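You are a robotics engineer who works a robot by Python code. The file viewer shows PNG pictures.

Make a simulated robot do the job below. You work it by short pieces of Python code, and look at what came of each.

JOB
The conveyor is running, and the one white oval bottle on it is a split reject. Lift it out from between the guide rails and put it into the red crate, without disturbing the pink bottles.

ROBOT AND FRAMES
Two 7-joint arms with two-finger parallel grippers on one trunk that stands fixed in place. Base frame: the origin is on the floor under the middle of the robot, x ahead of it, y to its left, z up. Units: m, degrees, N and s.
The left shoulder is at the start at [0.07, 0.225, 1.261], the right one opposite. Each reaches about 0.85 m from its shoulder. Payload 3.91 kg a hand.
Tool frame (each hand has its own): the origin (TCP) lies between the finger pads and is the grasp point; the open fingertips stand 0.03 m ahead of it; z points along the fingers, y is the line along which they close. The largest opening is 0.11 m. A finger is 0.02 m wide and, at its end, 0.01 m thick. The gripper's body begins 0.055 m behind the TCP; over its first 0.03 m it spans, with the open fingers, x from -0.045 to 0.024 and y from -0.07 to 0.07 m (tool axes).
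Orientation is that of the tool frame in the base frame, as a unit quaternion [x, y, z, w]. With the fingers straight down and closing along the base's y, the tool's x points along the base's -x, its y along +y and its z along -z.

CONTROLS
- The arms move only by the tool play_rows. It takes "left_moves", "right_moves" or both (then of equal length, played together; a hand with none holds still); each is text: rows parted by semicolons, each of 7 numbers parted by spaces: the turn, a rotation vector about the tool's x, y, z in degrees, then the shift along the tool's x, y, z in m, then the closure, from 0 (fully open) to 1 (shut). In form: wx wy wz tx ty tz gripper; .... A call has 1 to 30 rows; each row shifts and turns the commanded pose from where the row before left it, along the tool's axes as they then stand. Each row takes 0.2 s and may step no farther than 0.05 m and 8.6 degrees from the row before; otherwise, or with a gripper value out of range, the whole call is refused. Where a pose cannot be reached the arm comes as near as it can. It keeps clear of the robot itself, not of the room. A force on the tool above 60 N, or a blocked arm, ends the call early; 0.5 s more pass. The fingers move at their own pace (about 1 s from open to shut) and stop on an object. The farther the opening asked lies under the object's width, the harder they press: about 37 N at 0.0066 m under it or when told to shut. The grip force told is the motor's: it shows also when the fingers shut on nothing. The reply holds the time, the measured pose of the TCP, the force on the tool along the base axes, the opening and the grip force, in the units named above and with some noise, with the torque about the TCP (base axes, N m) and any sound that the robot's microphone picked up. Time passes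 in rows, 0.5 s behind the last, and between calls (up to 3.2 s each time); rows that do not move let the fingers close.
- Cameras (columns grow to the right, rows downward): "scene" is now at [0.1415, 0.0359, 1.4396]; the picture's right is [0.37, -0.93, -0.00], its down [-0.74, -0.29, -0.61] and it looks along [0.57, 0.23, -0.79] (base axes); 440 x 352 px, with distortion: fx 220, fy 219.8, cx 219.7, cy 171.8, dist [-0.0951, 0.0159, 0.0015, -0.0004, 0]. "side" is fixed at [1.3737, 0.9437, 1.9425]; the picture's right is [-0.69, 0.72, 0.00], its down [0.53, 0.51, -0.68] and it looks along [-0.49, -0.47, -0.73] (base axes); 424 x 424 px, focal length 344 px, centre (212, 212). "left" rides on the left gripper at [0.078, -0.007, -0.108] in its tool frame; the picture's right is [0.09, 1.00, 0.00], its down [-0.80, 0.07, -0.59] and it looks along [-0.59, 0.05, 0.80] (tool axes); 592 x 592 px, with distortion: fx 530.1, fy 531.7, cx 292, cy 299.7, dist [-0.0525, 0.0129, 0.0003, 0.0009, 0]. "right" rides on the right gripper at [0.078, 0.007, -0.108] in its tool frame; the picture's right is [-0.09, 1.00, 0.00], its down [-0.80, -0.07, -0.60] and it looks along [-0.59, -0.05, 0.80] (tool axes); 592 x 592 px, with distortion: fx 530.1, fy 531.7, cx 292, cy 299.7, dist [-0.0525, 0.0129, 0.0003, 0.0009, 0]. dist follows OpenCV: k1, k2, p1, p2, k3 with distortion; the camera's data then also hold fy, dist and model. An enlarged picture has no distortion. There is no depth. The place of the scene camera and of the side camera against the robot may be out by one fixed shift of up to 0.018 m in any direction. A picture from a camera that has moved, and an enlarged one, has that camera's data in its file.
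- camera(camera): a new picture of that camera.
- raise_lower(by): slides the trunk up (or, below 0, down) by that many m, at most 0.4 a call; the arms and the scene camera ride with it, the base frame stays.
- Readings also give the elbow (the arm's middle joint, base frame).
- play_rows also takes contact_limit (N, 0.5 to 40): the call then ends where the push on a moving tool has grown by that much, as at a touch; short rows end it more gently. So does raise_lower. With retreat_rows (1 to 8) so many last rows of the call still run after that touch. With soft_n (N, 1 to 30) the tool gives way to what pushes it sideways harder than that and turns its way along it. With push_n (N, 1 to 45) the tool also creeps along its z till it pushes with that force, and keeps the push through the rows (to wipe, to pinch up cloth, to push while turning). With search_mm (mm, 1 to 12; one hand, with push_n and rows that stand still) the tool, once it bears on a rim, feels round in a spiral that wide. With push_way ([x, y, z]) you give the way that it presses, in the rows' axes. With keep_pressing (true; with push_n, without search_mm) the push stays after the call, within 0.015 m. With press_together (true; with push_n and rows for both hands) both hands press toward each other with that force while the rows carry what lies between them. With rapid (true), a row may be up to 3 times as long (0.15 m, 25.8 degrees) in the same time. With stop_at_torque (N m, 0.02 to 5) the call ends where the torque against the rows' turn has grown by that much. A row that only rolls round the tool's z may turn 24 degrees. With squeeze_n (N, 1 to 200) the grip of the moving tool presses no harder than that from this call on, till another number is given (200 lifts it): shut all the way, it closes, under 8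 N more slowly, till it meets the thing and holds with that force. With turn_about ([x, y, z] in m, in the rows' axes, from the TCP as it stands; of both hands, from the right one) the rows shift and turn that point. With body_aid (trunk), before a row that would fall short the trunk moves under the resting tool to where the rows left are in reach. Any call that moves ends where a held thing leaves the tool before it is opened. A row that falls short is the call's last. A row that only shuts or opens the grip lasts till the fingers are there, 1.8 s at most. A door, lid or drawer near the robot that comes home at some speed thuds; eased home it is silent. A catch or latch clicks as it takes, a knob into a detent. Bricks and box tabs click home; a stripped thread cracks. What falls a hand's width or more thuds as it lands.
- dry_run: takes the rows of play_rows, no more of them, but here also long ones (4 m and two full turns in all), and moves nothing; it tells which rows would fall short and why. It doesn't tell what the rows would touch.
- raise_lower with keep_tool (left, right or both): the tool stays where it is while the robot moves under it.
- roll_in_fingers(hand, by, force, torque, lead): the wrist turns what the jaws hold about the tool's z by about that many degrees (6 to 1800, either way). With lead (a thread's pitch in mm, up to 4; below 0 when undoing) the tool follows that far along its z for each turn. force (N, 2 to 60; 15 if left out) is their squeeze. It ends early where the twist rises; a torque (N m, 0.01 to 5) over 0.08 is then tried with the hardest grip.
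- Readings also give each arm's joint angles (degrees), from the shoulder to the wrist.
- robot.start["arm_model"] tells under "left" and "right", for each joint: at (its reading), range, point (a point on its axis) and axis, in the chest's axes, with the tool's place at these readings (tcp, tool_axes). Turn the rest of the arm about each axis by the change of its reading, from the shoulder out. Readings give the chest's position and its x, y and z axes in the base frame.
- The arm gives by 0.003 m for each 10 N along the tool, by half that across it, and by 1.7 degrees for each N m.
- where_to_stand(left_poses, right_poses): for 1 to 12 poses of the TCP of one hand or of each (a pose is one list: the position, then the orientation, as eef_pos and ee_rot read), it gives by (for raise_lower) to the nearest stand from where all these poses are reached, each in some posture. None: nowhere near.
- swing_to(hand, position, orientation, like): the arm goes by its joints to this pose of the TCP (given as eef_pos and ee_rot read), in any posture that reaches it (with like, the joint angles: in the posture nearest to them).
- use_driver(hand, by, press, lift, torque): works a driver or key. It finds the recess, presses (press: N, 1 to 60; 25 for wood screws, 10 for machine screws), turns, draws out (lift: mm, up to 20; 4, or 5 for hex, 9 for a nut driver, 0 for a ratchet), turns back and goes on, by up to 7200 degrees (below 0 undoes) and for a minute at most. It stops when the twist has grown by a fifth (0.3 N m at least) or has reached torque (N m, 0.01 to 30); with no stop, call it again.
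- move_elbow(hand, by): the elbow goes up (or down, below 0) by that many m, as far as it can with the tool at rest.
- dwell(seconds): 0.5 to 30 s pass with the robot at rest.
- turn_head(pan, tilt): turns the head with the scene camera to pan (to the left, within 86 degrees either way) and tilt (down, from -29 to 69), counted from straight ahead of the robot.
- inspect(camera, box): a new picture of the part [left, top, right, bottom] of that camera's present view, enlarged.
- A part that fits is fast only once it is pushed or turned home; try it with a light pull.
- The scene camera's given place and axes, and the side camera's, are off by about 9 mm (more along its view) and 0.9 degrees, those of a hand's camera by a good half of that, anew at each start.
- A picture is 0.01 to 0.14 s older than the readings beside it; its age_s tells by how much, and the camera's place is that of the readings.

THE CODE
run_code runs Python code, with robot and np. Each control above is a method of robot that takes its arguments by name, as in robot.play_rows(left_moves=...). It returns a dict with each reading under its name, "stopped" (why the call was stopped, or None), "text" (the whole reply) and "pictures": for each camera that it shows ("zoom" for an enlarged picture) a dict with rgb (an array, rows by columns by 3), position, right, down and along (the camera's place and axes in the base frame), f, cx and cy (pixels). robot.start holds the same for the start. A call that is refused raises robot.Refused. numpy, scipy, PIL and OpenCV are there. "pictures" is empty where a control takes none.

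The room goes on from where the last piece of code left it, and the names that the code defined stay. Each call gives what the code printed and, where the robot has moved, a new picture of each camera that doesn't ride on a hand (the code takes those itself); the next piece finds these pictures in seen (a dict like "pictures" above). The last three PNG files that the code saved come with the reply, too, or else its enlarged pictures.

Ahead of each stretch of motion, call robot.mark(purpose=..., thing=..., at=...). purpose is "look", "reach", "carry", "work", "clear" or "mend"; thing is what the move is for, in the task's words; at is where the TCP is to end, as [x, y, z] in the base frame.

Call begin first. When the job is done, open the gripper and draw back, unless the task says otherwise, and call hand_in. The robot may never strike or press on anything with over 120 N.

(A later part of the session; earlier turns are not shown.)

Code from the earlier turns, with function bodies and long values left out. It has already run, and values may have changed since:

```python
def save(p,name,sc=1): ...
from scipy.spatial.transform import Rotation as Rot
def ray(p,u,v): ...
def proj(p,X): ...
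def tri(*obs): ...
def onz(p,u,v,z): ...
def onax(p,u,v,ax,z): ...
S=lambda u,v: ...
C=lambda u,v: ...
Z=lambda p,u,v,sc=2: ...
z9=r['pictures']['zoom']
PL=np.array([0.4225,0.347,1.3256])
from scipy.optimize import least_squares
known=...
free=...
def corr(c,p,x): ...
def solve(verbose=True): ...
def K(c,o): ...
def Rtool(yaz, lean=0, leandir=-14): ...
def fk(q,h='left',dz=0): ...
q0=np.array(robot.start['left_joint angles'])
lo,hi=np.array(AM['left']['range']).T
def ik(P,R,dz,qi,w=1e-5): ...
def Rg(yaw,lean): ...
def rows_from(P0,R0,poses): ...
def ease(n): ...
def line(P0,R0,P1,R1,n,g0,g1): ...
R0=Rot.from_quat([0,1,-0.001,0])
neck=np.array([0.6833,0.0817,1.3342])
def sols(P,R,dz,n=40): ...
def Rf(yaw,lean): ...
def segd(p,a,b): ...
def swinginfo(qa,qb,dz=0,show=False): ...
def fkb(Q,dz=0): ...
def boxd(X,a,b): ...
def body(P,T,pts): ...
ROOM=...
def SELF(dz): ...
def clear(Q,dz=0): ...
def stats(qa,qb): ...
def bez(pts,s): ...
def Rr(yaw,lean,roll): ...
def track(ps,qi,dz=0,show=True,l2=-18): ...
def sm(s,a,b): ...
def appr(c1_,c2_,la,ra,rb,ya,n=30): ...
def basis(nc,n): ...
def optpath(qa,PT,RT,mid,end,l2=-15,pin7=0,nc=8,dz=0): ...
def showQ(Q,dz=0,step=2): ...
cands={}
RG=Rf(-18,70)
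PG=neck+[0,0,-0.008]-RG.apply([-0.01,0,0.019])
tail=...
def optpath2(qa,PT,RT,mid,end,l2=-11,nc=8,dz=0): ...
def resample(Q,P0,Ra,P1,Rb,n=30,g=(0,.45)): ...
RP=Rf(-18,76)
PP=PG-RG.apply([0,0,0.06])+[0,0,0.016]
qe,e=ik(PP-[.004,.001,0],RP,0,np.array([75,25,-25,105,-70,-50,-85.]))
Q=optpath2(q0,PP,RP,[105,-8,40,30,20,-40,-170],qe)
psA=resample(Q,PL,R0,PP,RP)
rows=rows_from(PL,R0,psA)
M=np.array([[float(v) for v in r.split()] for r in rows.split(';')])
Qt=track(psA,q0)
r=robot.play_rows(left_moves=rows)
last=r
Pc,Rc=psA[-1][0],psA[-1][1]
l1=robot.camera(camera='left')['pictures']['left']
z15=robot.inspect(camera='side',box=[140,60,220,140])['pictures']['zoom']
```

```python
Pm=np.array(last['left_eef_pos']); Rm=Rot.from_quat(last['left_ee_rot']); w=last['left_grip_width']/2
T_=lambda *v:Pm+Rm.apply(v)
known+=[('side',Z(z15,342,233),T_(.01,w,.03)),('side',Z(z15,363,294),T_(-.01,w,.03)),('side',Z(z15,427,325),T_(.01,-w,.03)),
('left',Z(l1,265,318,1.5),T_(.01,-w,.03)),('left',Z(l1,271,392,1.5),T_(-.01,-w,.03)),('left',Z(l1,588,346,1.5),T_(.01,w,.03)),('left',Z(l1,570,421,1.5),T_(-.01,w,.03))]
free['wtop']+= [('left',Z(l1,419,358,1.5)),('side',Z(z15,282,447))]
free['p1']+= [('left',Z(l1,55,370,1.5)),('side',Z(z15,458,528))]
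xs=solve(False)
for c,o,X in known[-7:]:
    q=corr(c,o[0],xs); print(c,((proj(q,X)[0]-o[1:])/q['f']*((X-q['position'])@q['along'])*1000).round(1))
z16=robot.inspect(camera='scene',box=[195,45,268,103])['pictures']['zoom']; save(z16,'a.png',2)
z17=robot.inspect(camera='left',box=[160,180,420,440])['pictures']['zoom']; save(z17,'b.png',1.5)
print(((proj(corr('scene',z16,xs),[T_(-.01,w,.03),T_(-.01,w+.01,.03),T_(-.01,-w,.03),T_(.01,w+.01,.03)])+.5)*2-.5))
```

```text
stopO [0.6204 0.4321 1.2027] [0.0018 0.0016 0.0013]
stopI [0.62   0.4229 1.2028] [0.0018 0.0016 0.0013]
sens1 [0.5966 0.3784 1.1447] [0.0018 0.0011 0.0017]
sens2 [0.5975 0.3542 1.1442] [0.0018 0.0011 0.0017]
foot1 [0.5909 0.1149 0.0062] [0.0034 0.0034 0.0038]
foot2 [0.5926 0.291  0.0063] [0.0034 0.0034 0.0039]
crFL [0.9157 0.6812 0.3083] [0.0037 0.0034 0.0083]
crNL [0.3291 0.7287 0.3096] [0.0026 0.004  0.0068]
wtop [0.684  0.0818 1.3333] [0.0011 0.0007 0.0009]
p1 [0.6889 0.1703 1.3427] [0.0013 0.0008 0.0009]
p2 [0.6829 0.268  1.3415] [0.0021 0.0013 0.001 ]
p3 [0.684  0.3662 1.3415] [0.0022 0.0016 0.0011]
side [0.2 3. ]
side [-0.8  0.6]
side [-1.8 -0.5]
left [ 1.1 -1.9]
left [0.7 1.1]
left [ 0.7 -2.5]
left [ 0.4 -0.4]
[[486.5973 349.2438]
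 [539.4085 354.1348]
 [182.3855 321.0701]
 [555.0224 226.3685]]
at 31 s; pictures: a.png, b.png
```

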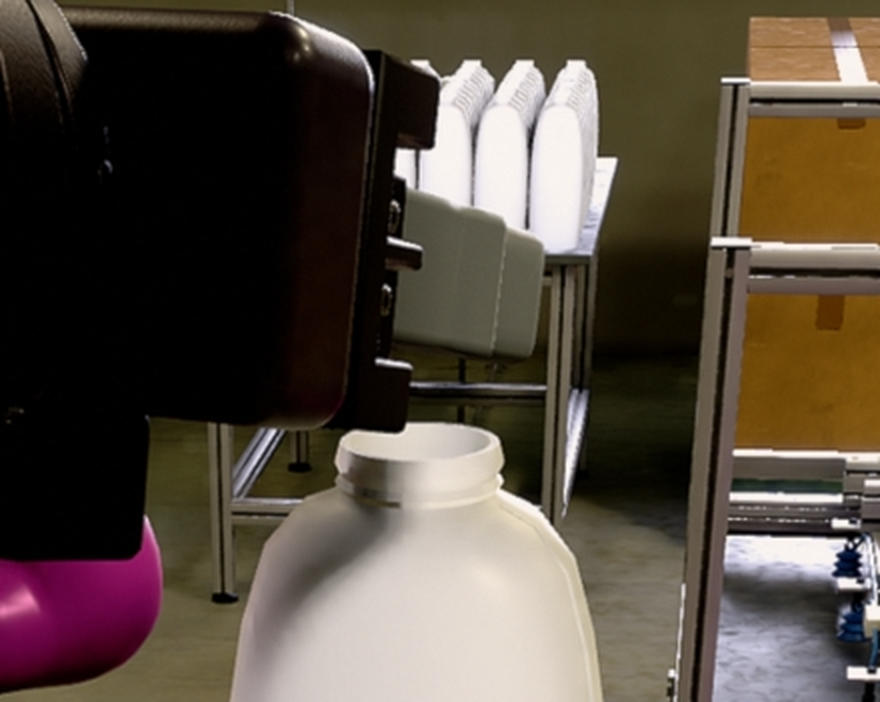

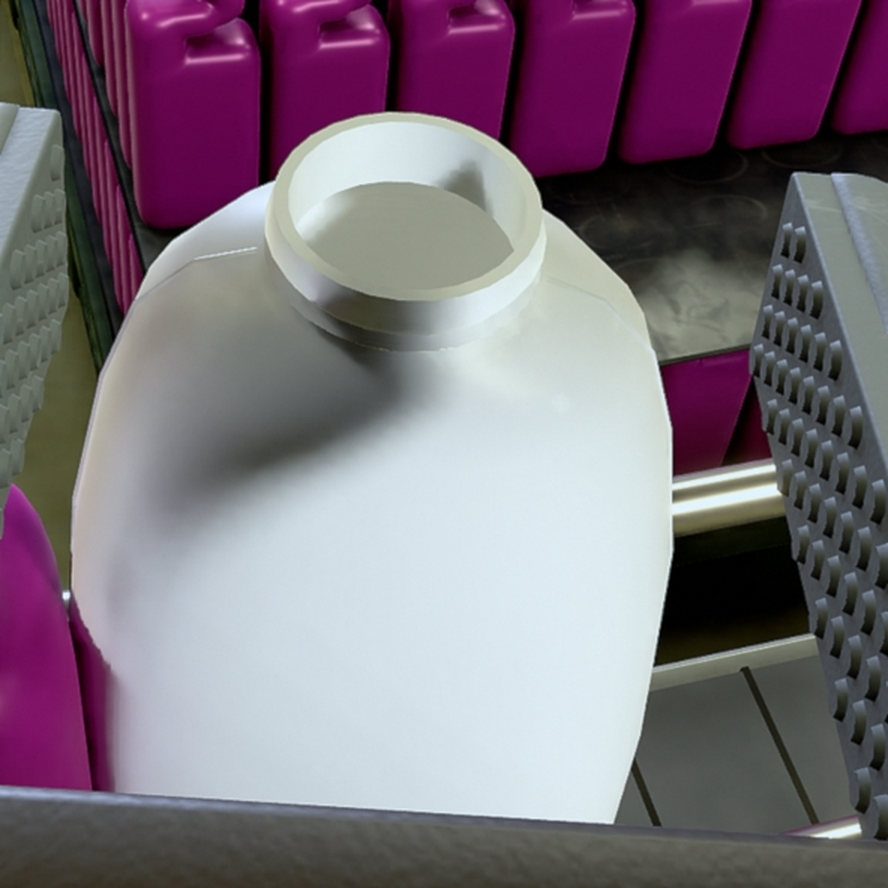

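```python
neck=np.array([0.684,0.0818,1.3333])
RG=Rf(-18,71)
PG=neck+[0,0,-0.009]-RG.apply([-0.01,0,0.018]); print(PG)
def cur(r): return np.array(r['left_eef_pos']),Rot.from_quat(r['left_ee_rot'])
def brief(r):
    for k in ('t','stopped','left_eef_pos','left_ee_rot','left_ft_force','left_moment','left_grip_width','left_gripper_force','left_joint angles','left_elbow','trunk travel left (down, up)'): print(k,r.get(k))
    for l in r['text'].split('\n'):
        if not l.startswith(('t:','left','right','trunk','chest','head')): print(l)
ps=line(Pm,Rm,PG,RG,7,0.45,0.52)
robot.mark(purpose='reach',thing='white oval bottle',at=[float(v) for v in PG])
last=robot.play_rows(left_moves=rows_from(Pm,Rm,ps)); brief(last)
z18=robot.inspect(camera='scene',box=[195,55,268,113])['pictures']['zoom']; save(z18,'a.png',2)
z19=robot.inspect(camera='left',box=[140,160,420,440])['pictures']['zoom']; save(z19,'b.png',1.5)
z20=robot.inspect(camera='side',box=[140,75,210,145])['pictures']['zoom']; save(z20,'c.png',2)
```

```text
[0.6709 0.0861 1.3396]
t 32.6
stopped None
left_eef_pos [0.6682, 0.0862, 1.3415]
left_ee_rot [0.805, -0.126, 0.572, 0.091]
left_ft_force [-0.7, 0.3, 0.2]
left_moment [0.0, 0.01, -0.02]
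left_grip_width 0.054
left_gripper_force 0.0
left_joint angles [85.3, 33.1, -47.2, 94.4, -64.5, -39.8, -74.8]
left_elbow [0.3272, 0.3763, 1.2539]
trunk travel left (down, up) [-0.756, 0.184]
at 33 s; pictures: scene, side, a.png, b.png, c.png
```

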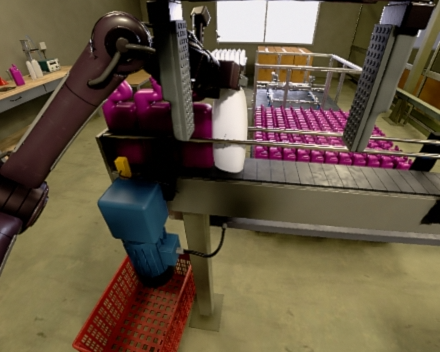

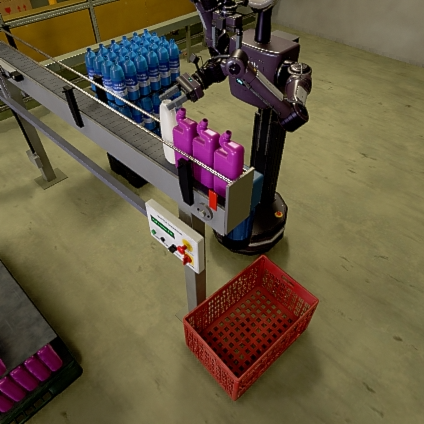

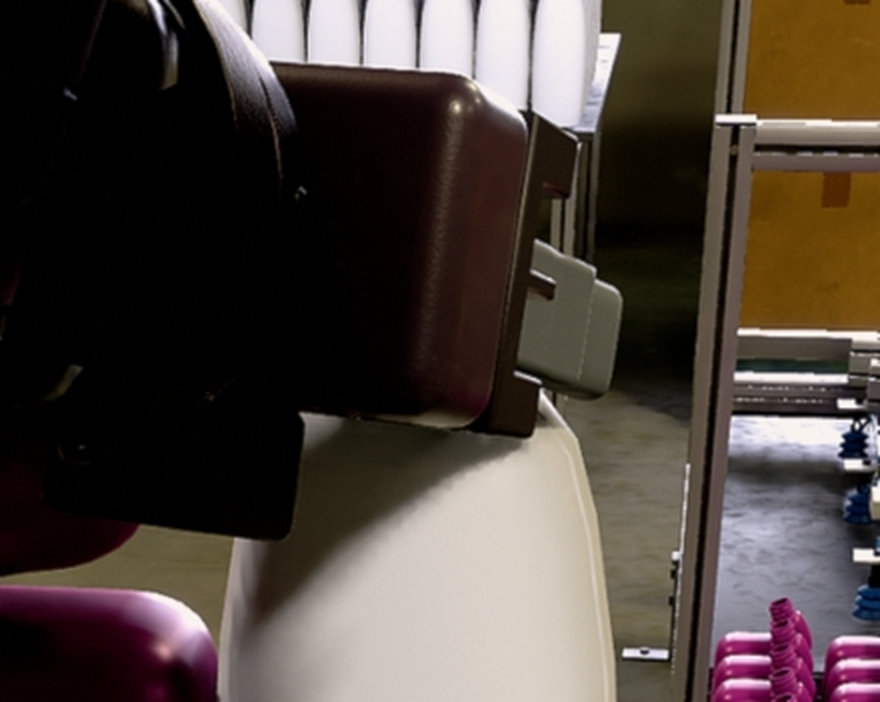

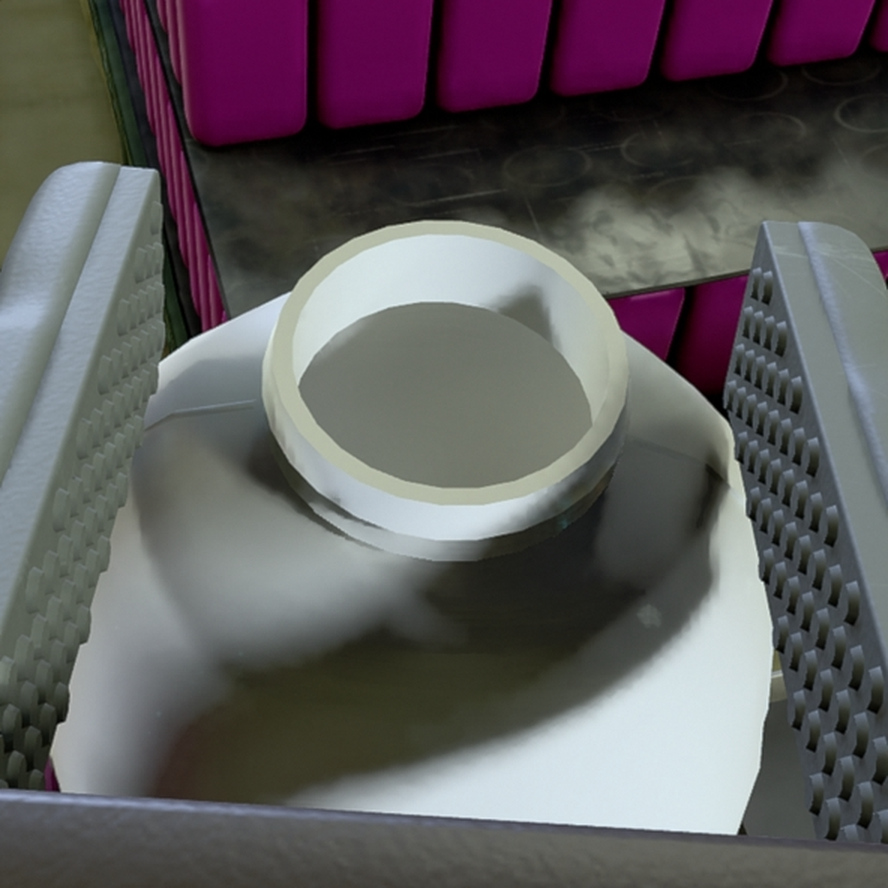

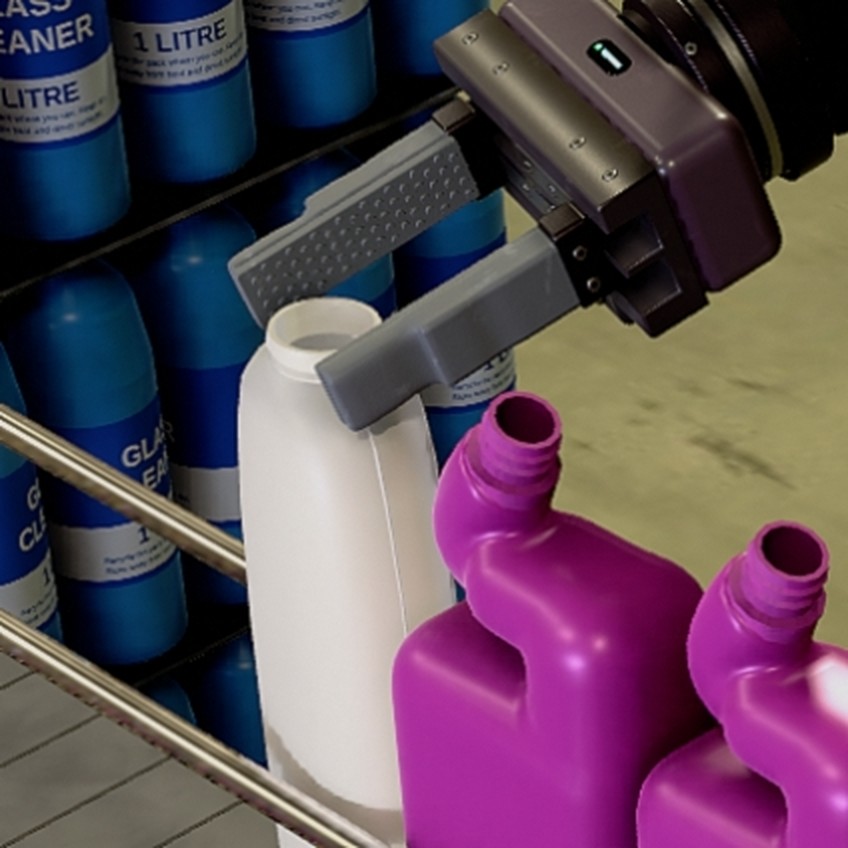

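```python
Pm,Rm=cur(last); w=.027
off=Rot.from_quat([0.778, -0.123, 0.609, 0.097]).inv().apply(l1['position']-np.array([0.6172, 0.1028, 1.3778])); print(off, z19['position']-Rm.apply(off))
nk=tri(K('left',Z(z19,449,356,1.5)),K('side',Z(z20,325,327))); print('neck',nk)
a=tri(K('left',Z(z19,158,169,1.5)),K('side',Z(z20,315,367))); b=tri(K('left',Z(z19,762,222,1.5)),K('side',Z(z20,238,276)))
print('tip top corners',a,b, Rm.inv().apply(a[0]-Pm),Rm.inv().apply(b[0]-Pm),Rm.inv().apply(nk[0]-Pm))
def ontool(c,o,y):
    O,d=ray(*K(c,o)); O=Rm.inv().apply(O-Pm); d=Rm.inv().apply(d); return O+d*(y-O[1])/d[1]
print('right pad side',[ontool('side',Z(z20,*q),w) for q in [(238,276),(263,330),(340,282),(478,203),(452,135)]])
print('right pad hand',[ontool('left',Z(z19,*q,1.5),w) for q in [(762,222),(723,395),(815,830)]])
print('scene bottom',ontool('scene',Z(z18,590,399),w+.007),ontool('scene',Z(z18,545,388),w))
```

```text
[ 0.0773 -0.0074 -0.1095] [0.6669 0.086  1.341 ]
neck (array([0.683 , 0.0813, 1.3333]), [0.0005, 0.0005])
tip top corners (array([0.7052, 0.1029, 1.3385]), [0.0002, 0.0002]) (array([0.6877, 0.0502, 1.3388]), [0.0008, 0.0008]) [ 0.0071 -0.0273  0.0294] [0.0071 0.0283 0.0289] [-0.0026  0.0001  0.0174]
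right pad side [array([0.0089, 0.027 , 0.0294]), array([-0.0103,  0.027 ,  0.03  ]), array([-0.0103,  0.027 ,  0.0036]), array([-0.0125,  0.027 , -0.0432]), array([ 0.0108,  0.027 , -0.0443])]
right pad hand [array([0.0083, 0.027 , 0.0253]), array([-0.0113,  0.027 ,  0.0262]), array([-0.0114,  0.027 , -0.0277])]
scene bottom [-0.0127  0.034   0.0248] [-0.0121  0.027   0.0177]
at 33 s; pictures: none, as the robot has not moved
```

```python
last=robot.play_rows(left_moves='0 0 0 0 0 0 1',squeeze_n=22); brief(last)
z21=robot.inspect(camera='left',box=[140,160,420,440])['pictures']['zoom']; save(z21,'b.png',1.5)
z22=robot.inspect(camera='side',box=[140,75,210,145])['pictures']['zoom']; save(z22,'c.png',2)
```

```text
t 38.4
stopped None
left_eef_pos [0.6663, 0.086, 1.3449]
left_ee_rot [0.803, -0.127, 0.576, 0.089]
left_ft_force [0.9, -0.1, 6.3]
left_moment [-0.01, -0.12, 0.05]
left_grip_width 0.0406
left_gripper_force 19.6
left_joint angles [85.5, 33.1, -47.3, 94.5, -64.2, -40.3, -75.0]
left_elbow [0.3313, 0.3779, 1.253]
trunk travel left (down, up) [-0.756, 0.184]
at 39 s; pictures: scene, side, b.png, c.png
```

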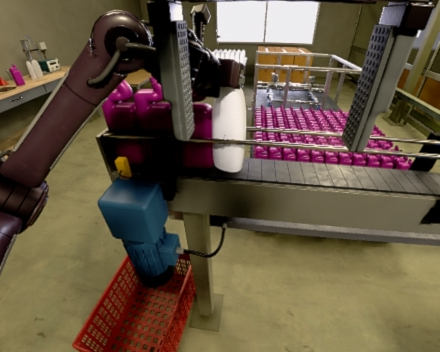

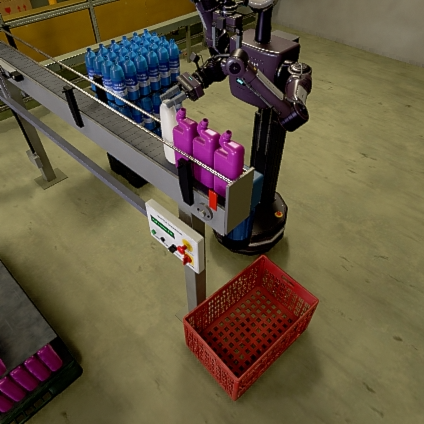

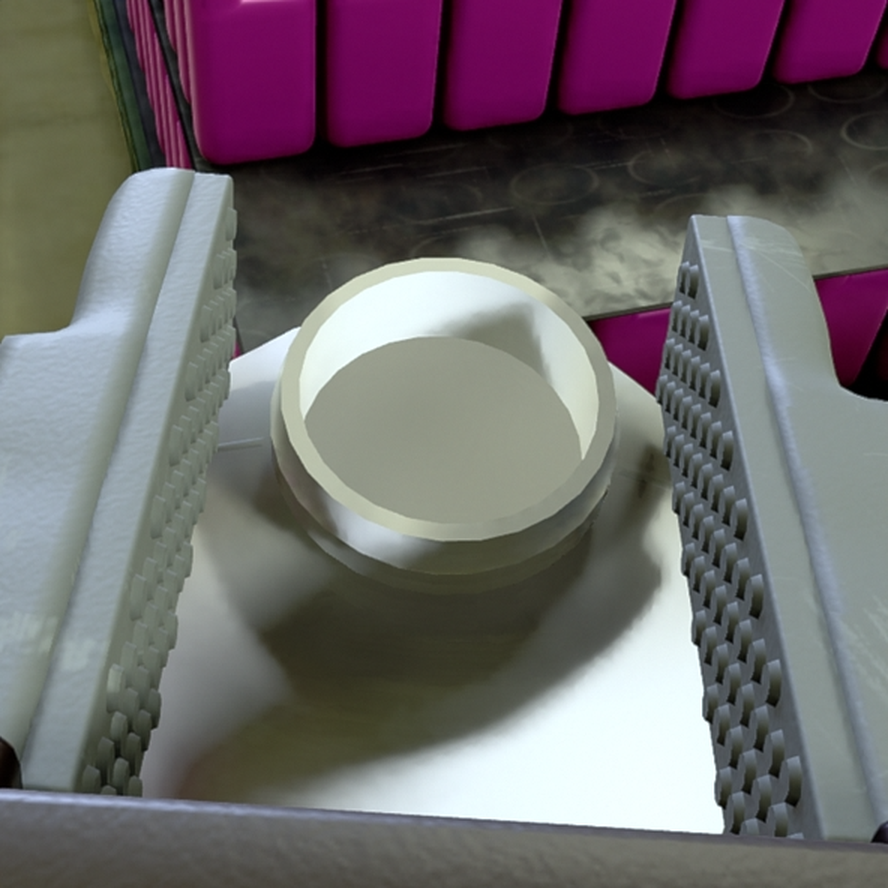

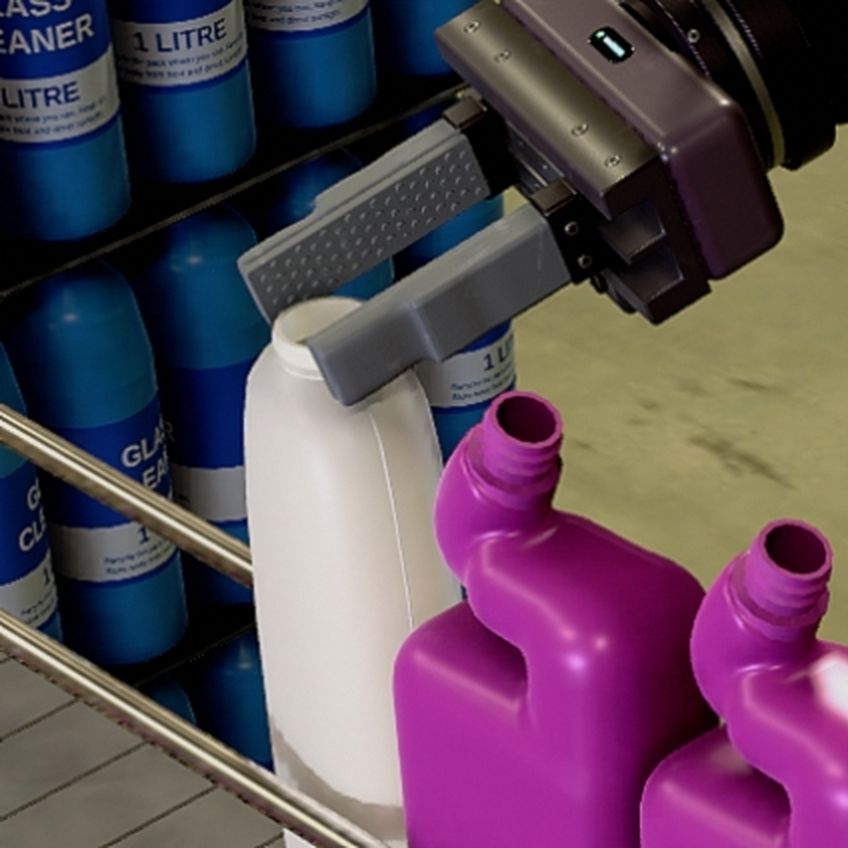

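```python
last=robot.dwell(seconds=1); brief(last)
z23=robot.inspect(camera='scene',box=[180,62,270,134])['pictures']['zoom']; save(z23,'a.png',2)
l2=robot.camera(camera='left')['pictures']['left']; save(l2,'b.png',1.5)
for q in [(416,290),(400,345),(393,380),(387,420),(305,235),(325,275),(333,320),(320,365),(340,425),(372,455)]: print(q,onax(*K('scene',Z(z9,*q)),0,0.69))
for q in [(675,298),(686,340),(692,370),(697,410),(703,470)]: print(q,onax(*K('scene',Z(z9,*q)),0,0.68))
```

```text
t 41.2
stopped None
left_eef_pos [0.6667, 0.0862, 1.3451]
left_ee_rot [0.803, -0.124, 0.576, 0.091]
left_ft_force [0.8, -0.1, 6.5]
left_moment [-0.04, -0.13, 0.03]
left_grip_width 0.0399
left_gripper_force 21.1
left_joint angles [85.5, 33.1, -47.2, 94.4, -64.2, -40.2, -74.8]
left_elbow [0.3313, 0.3779, 1.253]
trunk travel left (down, up) [-0.756, 0.184]
(416, 290) [0.69   0.1155 1.3102]
(400, 345) [0.69   0.1199 1.2963]
(393, 380) [0.69   0.122  1.2873]
(387, 420) [0.69   0.1239 1.2768]
(305, 235) [0.69   0.1434 1.3228]
(325, 275) [0.69   0.1388 1.3132]
(333, 320) [0.69   0.1372 1.3021]
(320, 365) [0.69   0.1412 1.2905]
(340, 425) [0.69   0.1366 1.275 ]
(372, 455) [0.69   0.1282 1.2672]
(675, 298) [0.68   0.0497 1.313 ]
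(686, 340) [0.68   0.0464 1.303 ]
(692, 370) [0.68   0.0445 1.2957]
(697, 410) [0.68   0.0427 1.2858]
(703, 470) [0.68   0.0403 1.2705]
at 41 s; pictures: scene, side, a.png, b.png
```

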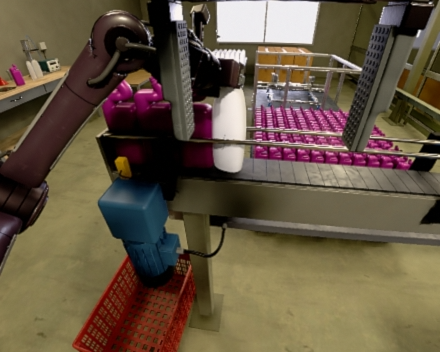

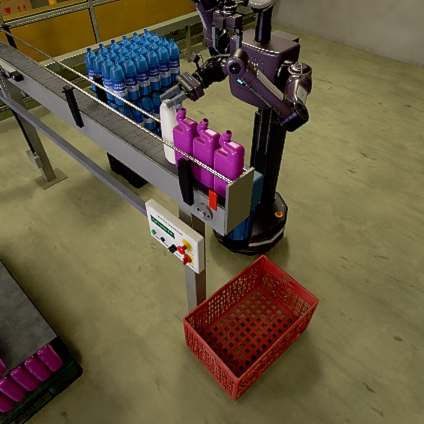

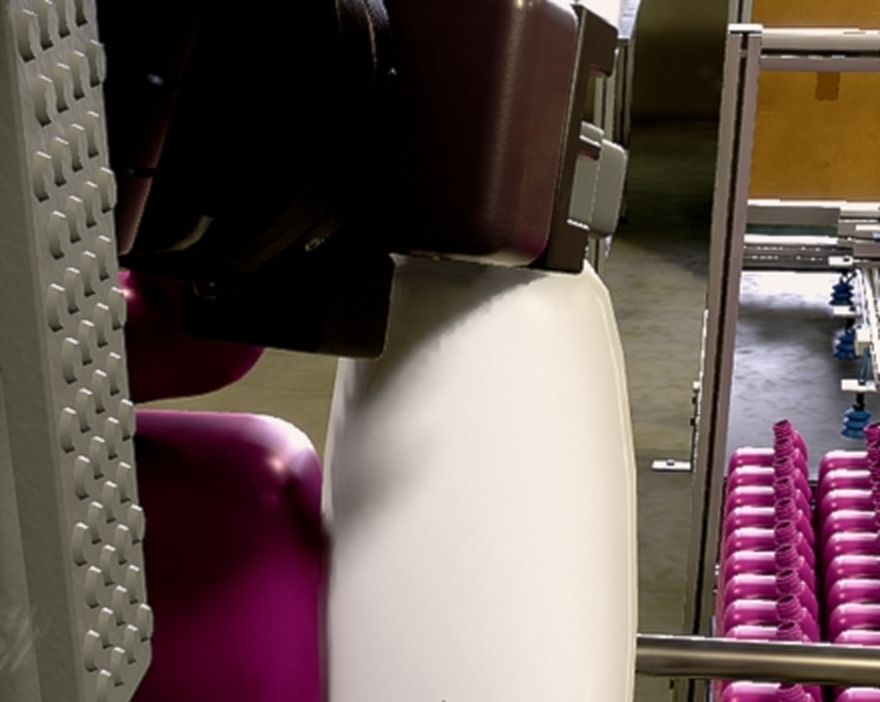

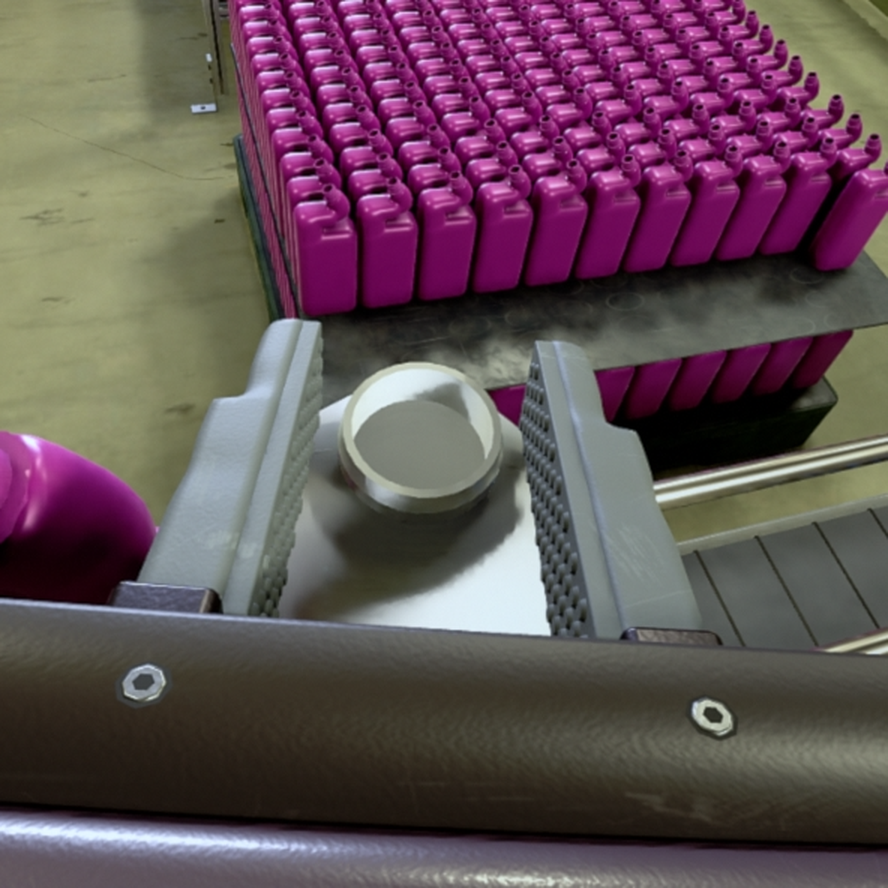

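```python
P0=np.array([0.6675,0.0861,1.3412]); Ra=Rot.from_quat([0.805,-0.126,0.572,0.091])
RG2=Rf(-10,60)
PG2=np.array([0.683,0.0803,1.293])-RG2.apply([-0.011,0,0.015]); print(PG2)
ps=[(P0,Ra,0.245)]+line(P0,Ra,PG2,RG2,7,0.245,0.245)
rows=rows_from(P0,Ra,ps); print(robot.dry_run(left_moves=rows)['text'])
robot.mark(purpose='mend',thing='white oval bottle',at=[float(v) for v in PG2])
last=robot.play_rows(left_moves=rows); brief(last)
z24=robot.inspect(camera='scene',box=[180,62,270,134])['pictures']['zoom']; save(z24,'a.png',2)
l3=robot.camera(camera='left')['pictures']['left']; save(l3,'b.png',1.5)
z25=robot.inspect(camera='side',box=[140,75,210,145])['pictures']['zoom']; save(z25,'c.png',2)
```

```text
[0.6756 0.0816 1.31  ]
every row is in reach
t 48.3
stopped None
left_eef_pos [0.673, 0.0803, 1.3183]
left_ee_rot [0.859, -0.084, 0.504, 0.031]
left_ft_force [-1.1, 1.2, 15.0]
left_moment [0.85, -0.13, 0.05]
left_grip_width 0.0834
left_gripper_force 0.1
left_joint angles [93.7, 25.6, -54.5, 84.2, -78.4, -42.5, -61.6]
left_elbow [0.3468, 0.3404, 1.2905]
trunk travel left (down, up) [-0.755, 0.185]
at 49 s; pictures: scene, side, a.png, b.png, c.png
```

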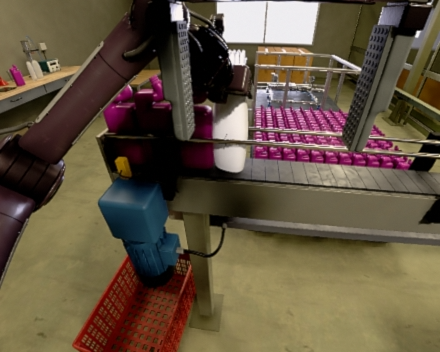

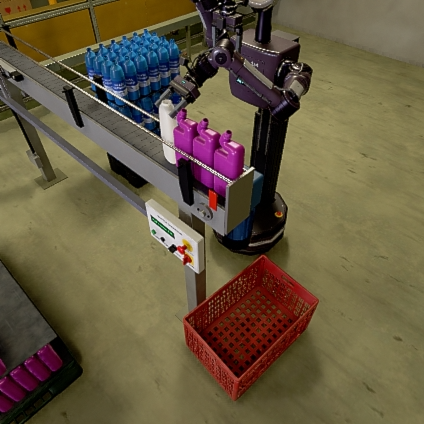

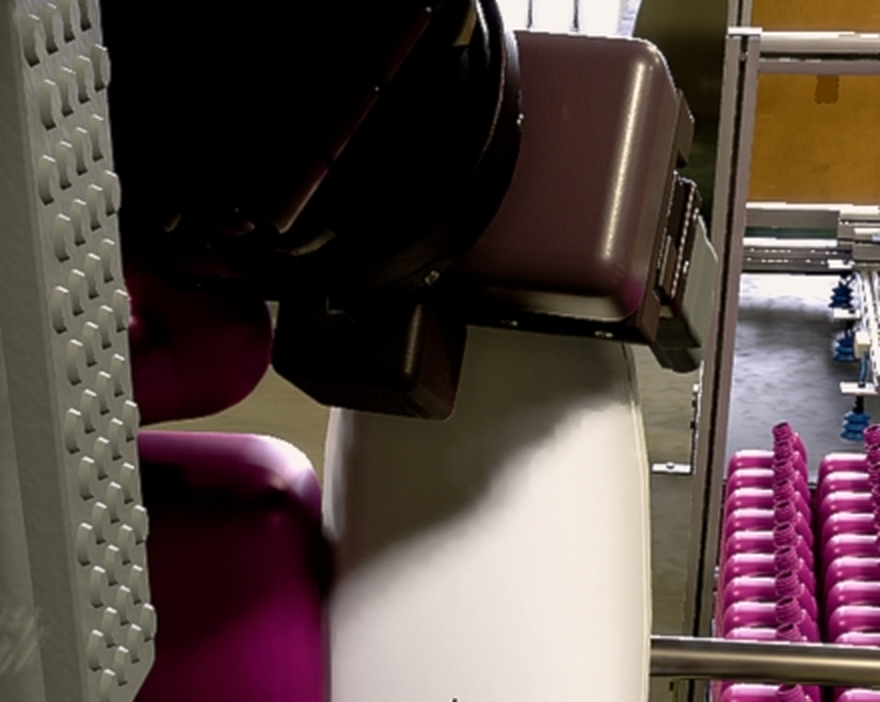

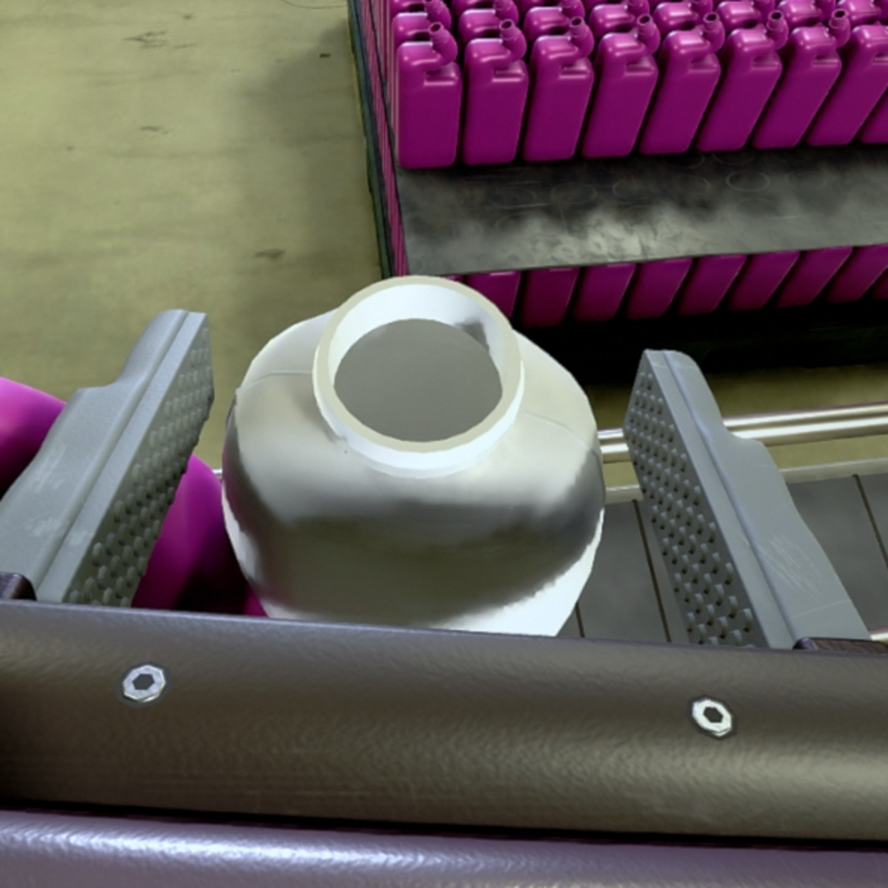

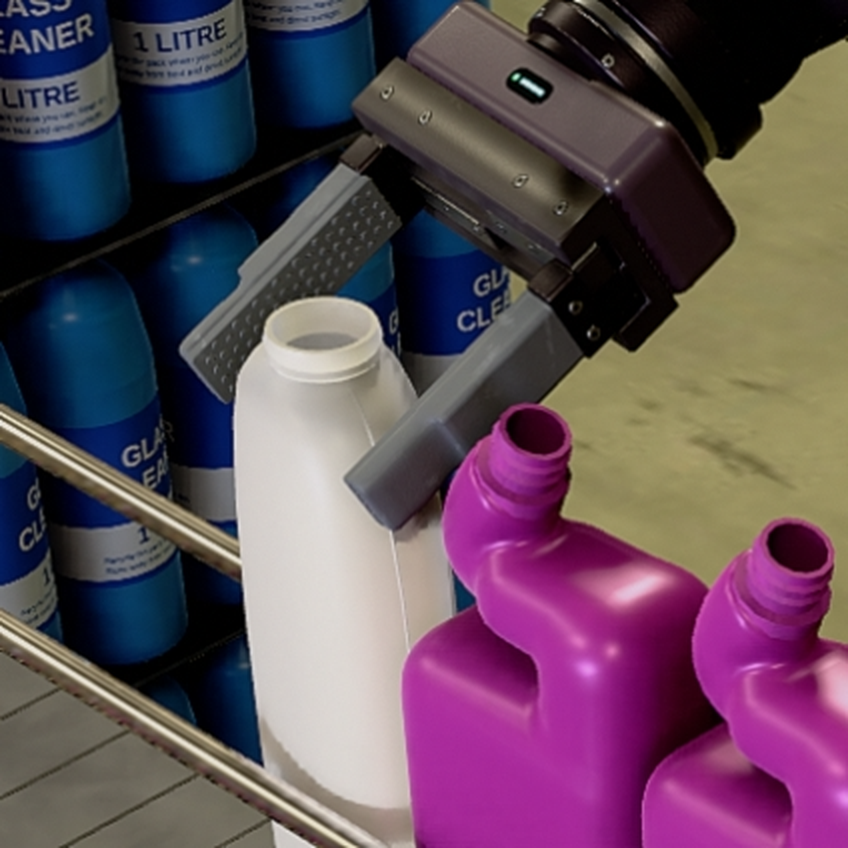

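```python
robot.mark(purpose='mend',thing='white oval bottle',at=[float(v) for v in PG2+[-.003,-.006,-.001]])
ps=[(PG2+[0,0,.006],RG2,.245),(PG2+[0,-.0005,.012],RG2,.245),(PG2+[-.001,-.003,.014],RG2,.245),(PG2+[-.002,-.006,.014],RG2,.245)]
last=robot.play_rows(left_moves=rows_from(PG2,RG2,ps)); brief(last); Pc=ps[-1][0]; print(Pc)
z24=robot.inspect(camera='scene',box=[180,62,270,134])['pictures']['zoom']; save(z24,'a.png',2)
l3=robot.camera(camera='left')['pictures']['left']; save(l3,'b.png',1.5)
z25=robot.inspect(camera='side',box=[140,75,210,145])['pictures']['zoom']; save(z25,'c.png',2)
```

```text
t 50.6
stopped None
left_eef_pos [0.6736, 0.0754, 1.3227]
left_ee_rot [0.862, -0.079, 0.498, 0.042]
left_ft_force [-0.3, 0.2, 0.8]
left_moment [0.01, 0.01, -0.04]
left_grip_width 0.0833
left_gripper_force 0.0
left_joint angles [99.3, 26.8, -61.4, 83.9, -76.6, -36.8, -57.1]
left_elbow [0.3384, 0.3447, 1.3129]
trunk travel left (down, up) [-0.755, 0.185]
[0.6736 0.0756 1.324 ]
at 51 s; pictures: scene, side, a.png, b.png, c.png
```

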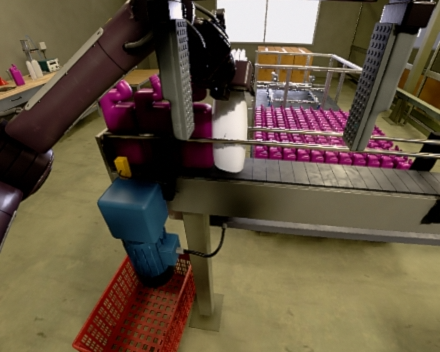

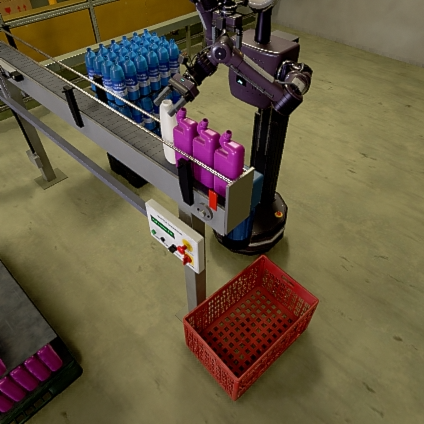

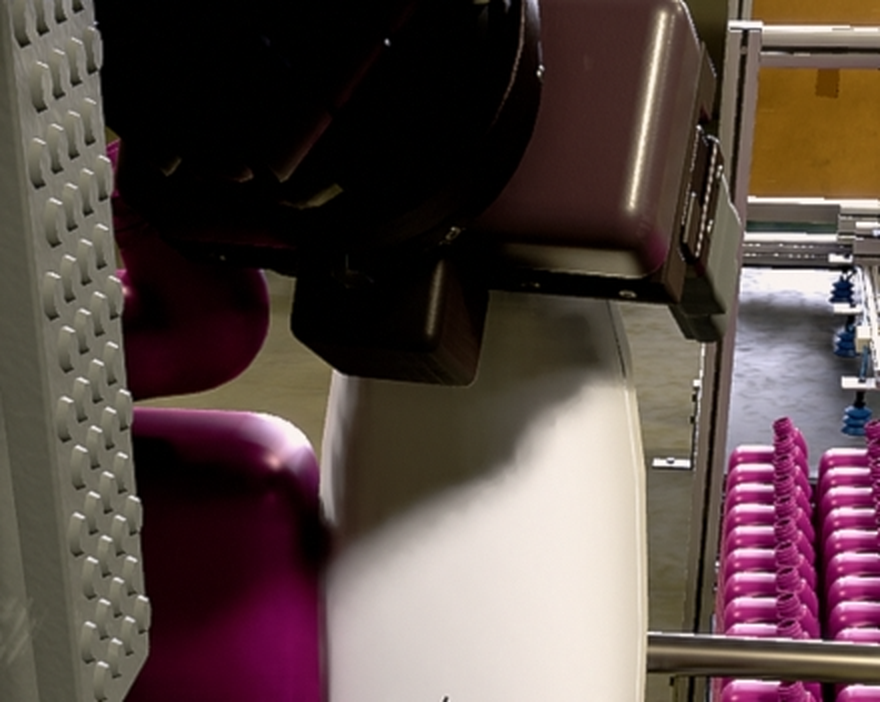

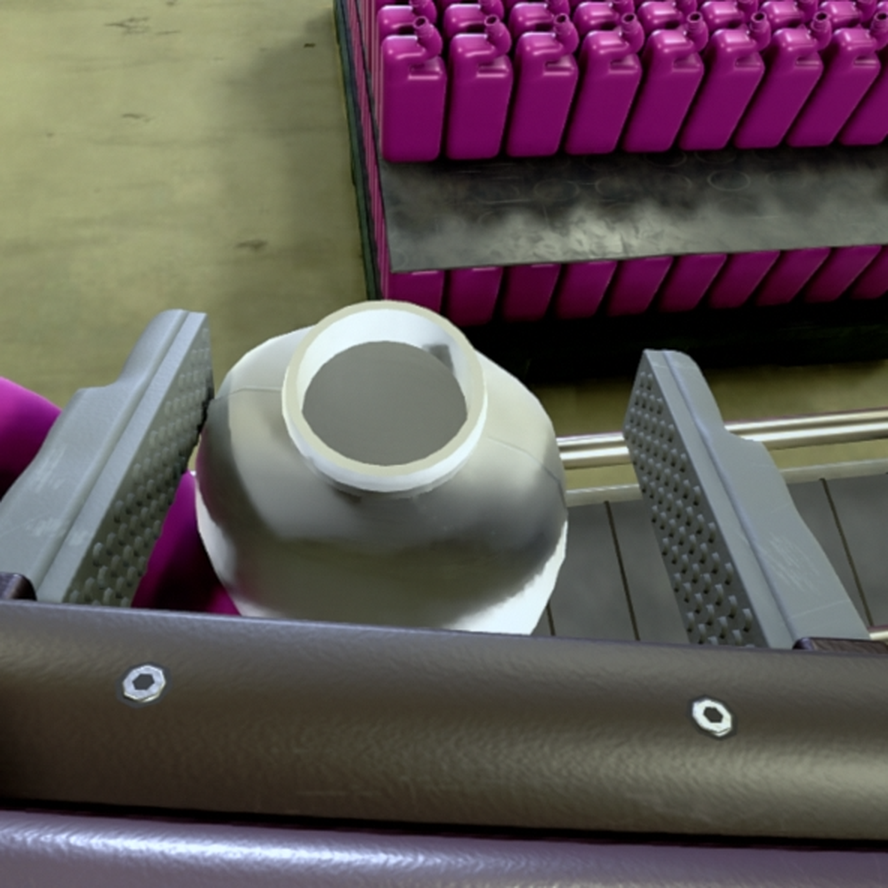

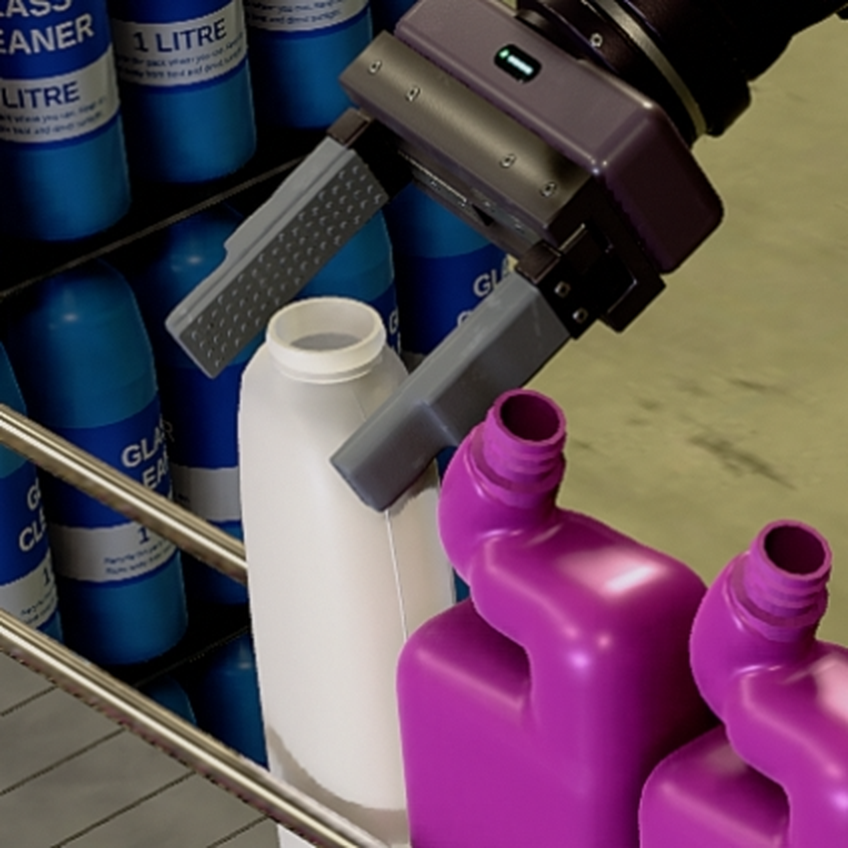

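```python
PG3=Pc+[0,-.001,-.015]
ps=line(Pc,RG2,PG3,RG2,6,.245,.245)
last=robot.play_rows(left_moves=rows_from(Pc,RG2,ps),contact_limit=3); brief(last); print(PG3)
z24=robot.inspect(camera='scene',box=[150,62,300,182])['pictures']['zoom']; save(z24,'a.png',2)
l3=robot.camera(camera='left')['pictures']['left']; save(l3,'b.png',1.5)
z25=robot.inspect(camera='side',box=[140,75,210,145])['pictures']['zoom']; save(z25,'c.png',2)
```

```text
t 56.2
stopped None
left_eef_pos [0.6723, 0.074, 1.3077]
left_ee_rot [0.862, -0.078, 0.5, 0.041]
left_ft_force [0.2, 0.2, -0.1]
left_moment [0.02, -0.01, 0.0]
left_grip_width 0.0833
left_gripper_force 0.1
left_joint angles [97.5, 27.6, -62.0, 86.0, -75.3, -37.8, -56.8]
left_elbow [0.3386, 0.3496, 1.3045]
trunk travel left (down, up) [-0.755, 0.185]
[0.6736 0.0746 1.309 ]
at 57 s; pictures: scene, side, a.png, b.png, c.png
```

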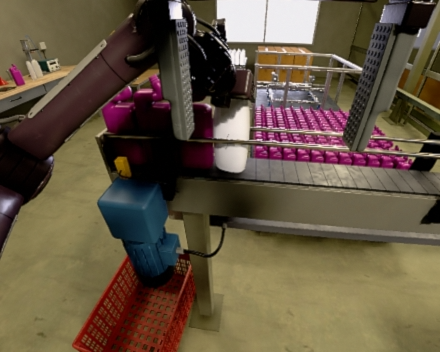

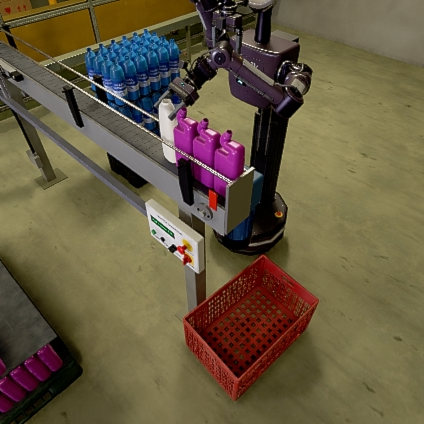

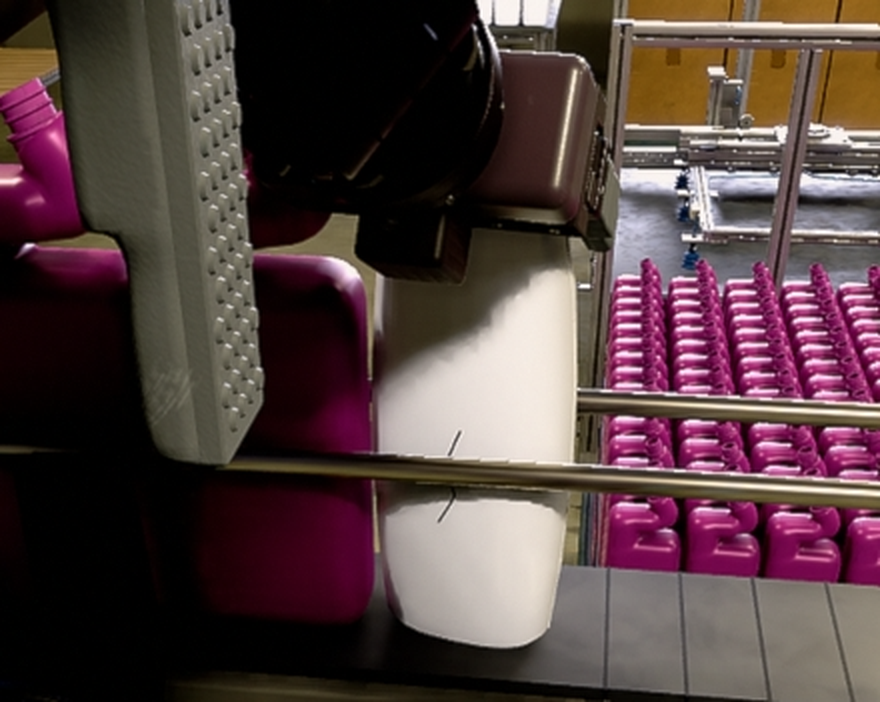

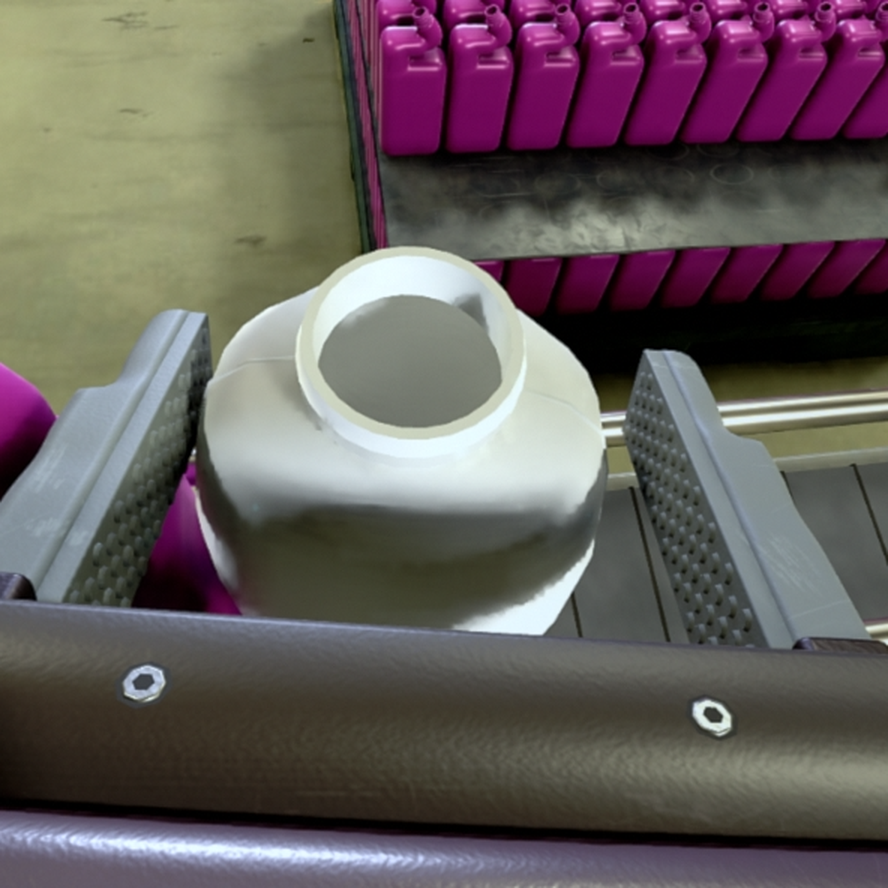

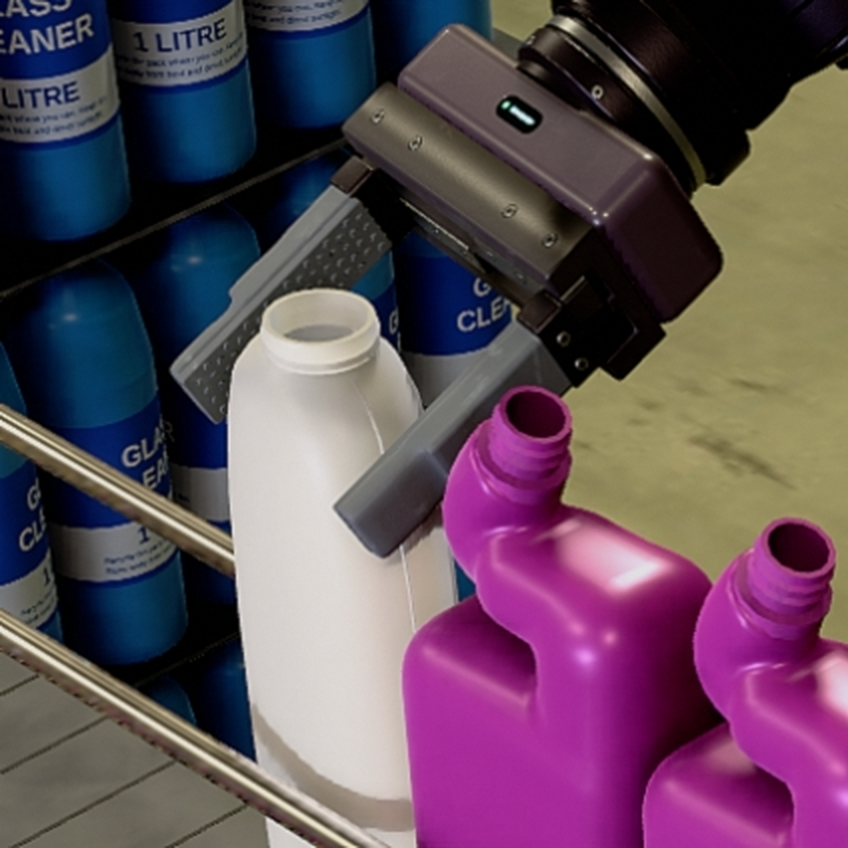

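```python
last=robot.play_rows(left_moves='0 0 0 0 0 0 1',squeeze_n=15); brief(last)
l4=robot.camera(camera='left')['pictures']['left']; save(l4,'b.png',1.5)
z26=robot.inspect(camera='side',box=[130,75,230,175])['pictures']['zoom']; save(z26,'c.png',2)
```

```text
t 61.9
stopped None
left_eef_pos [0.6728, 0.0741, 1.3079]
left_ee_rot [0.863, -0.078, 0.498, 0.043]
left_ft_force [-0.1, -0.8, -0.2]
left_moment [0.0, -0.02, 0.0]
left_grip_width 0.0719
left_gripper_force 14.0
left_joint angles [97.6, 27.5, -61.9, 85.6, -75.5, -37.5, -56.7]
left_elbow [0.3413, 0.3488, 1.3069]
trunk travel left (down, up) [-0.755, 0.185]
at 62 s; pictures: scene, side, b.png, c.png
```

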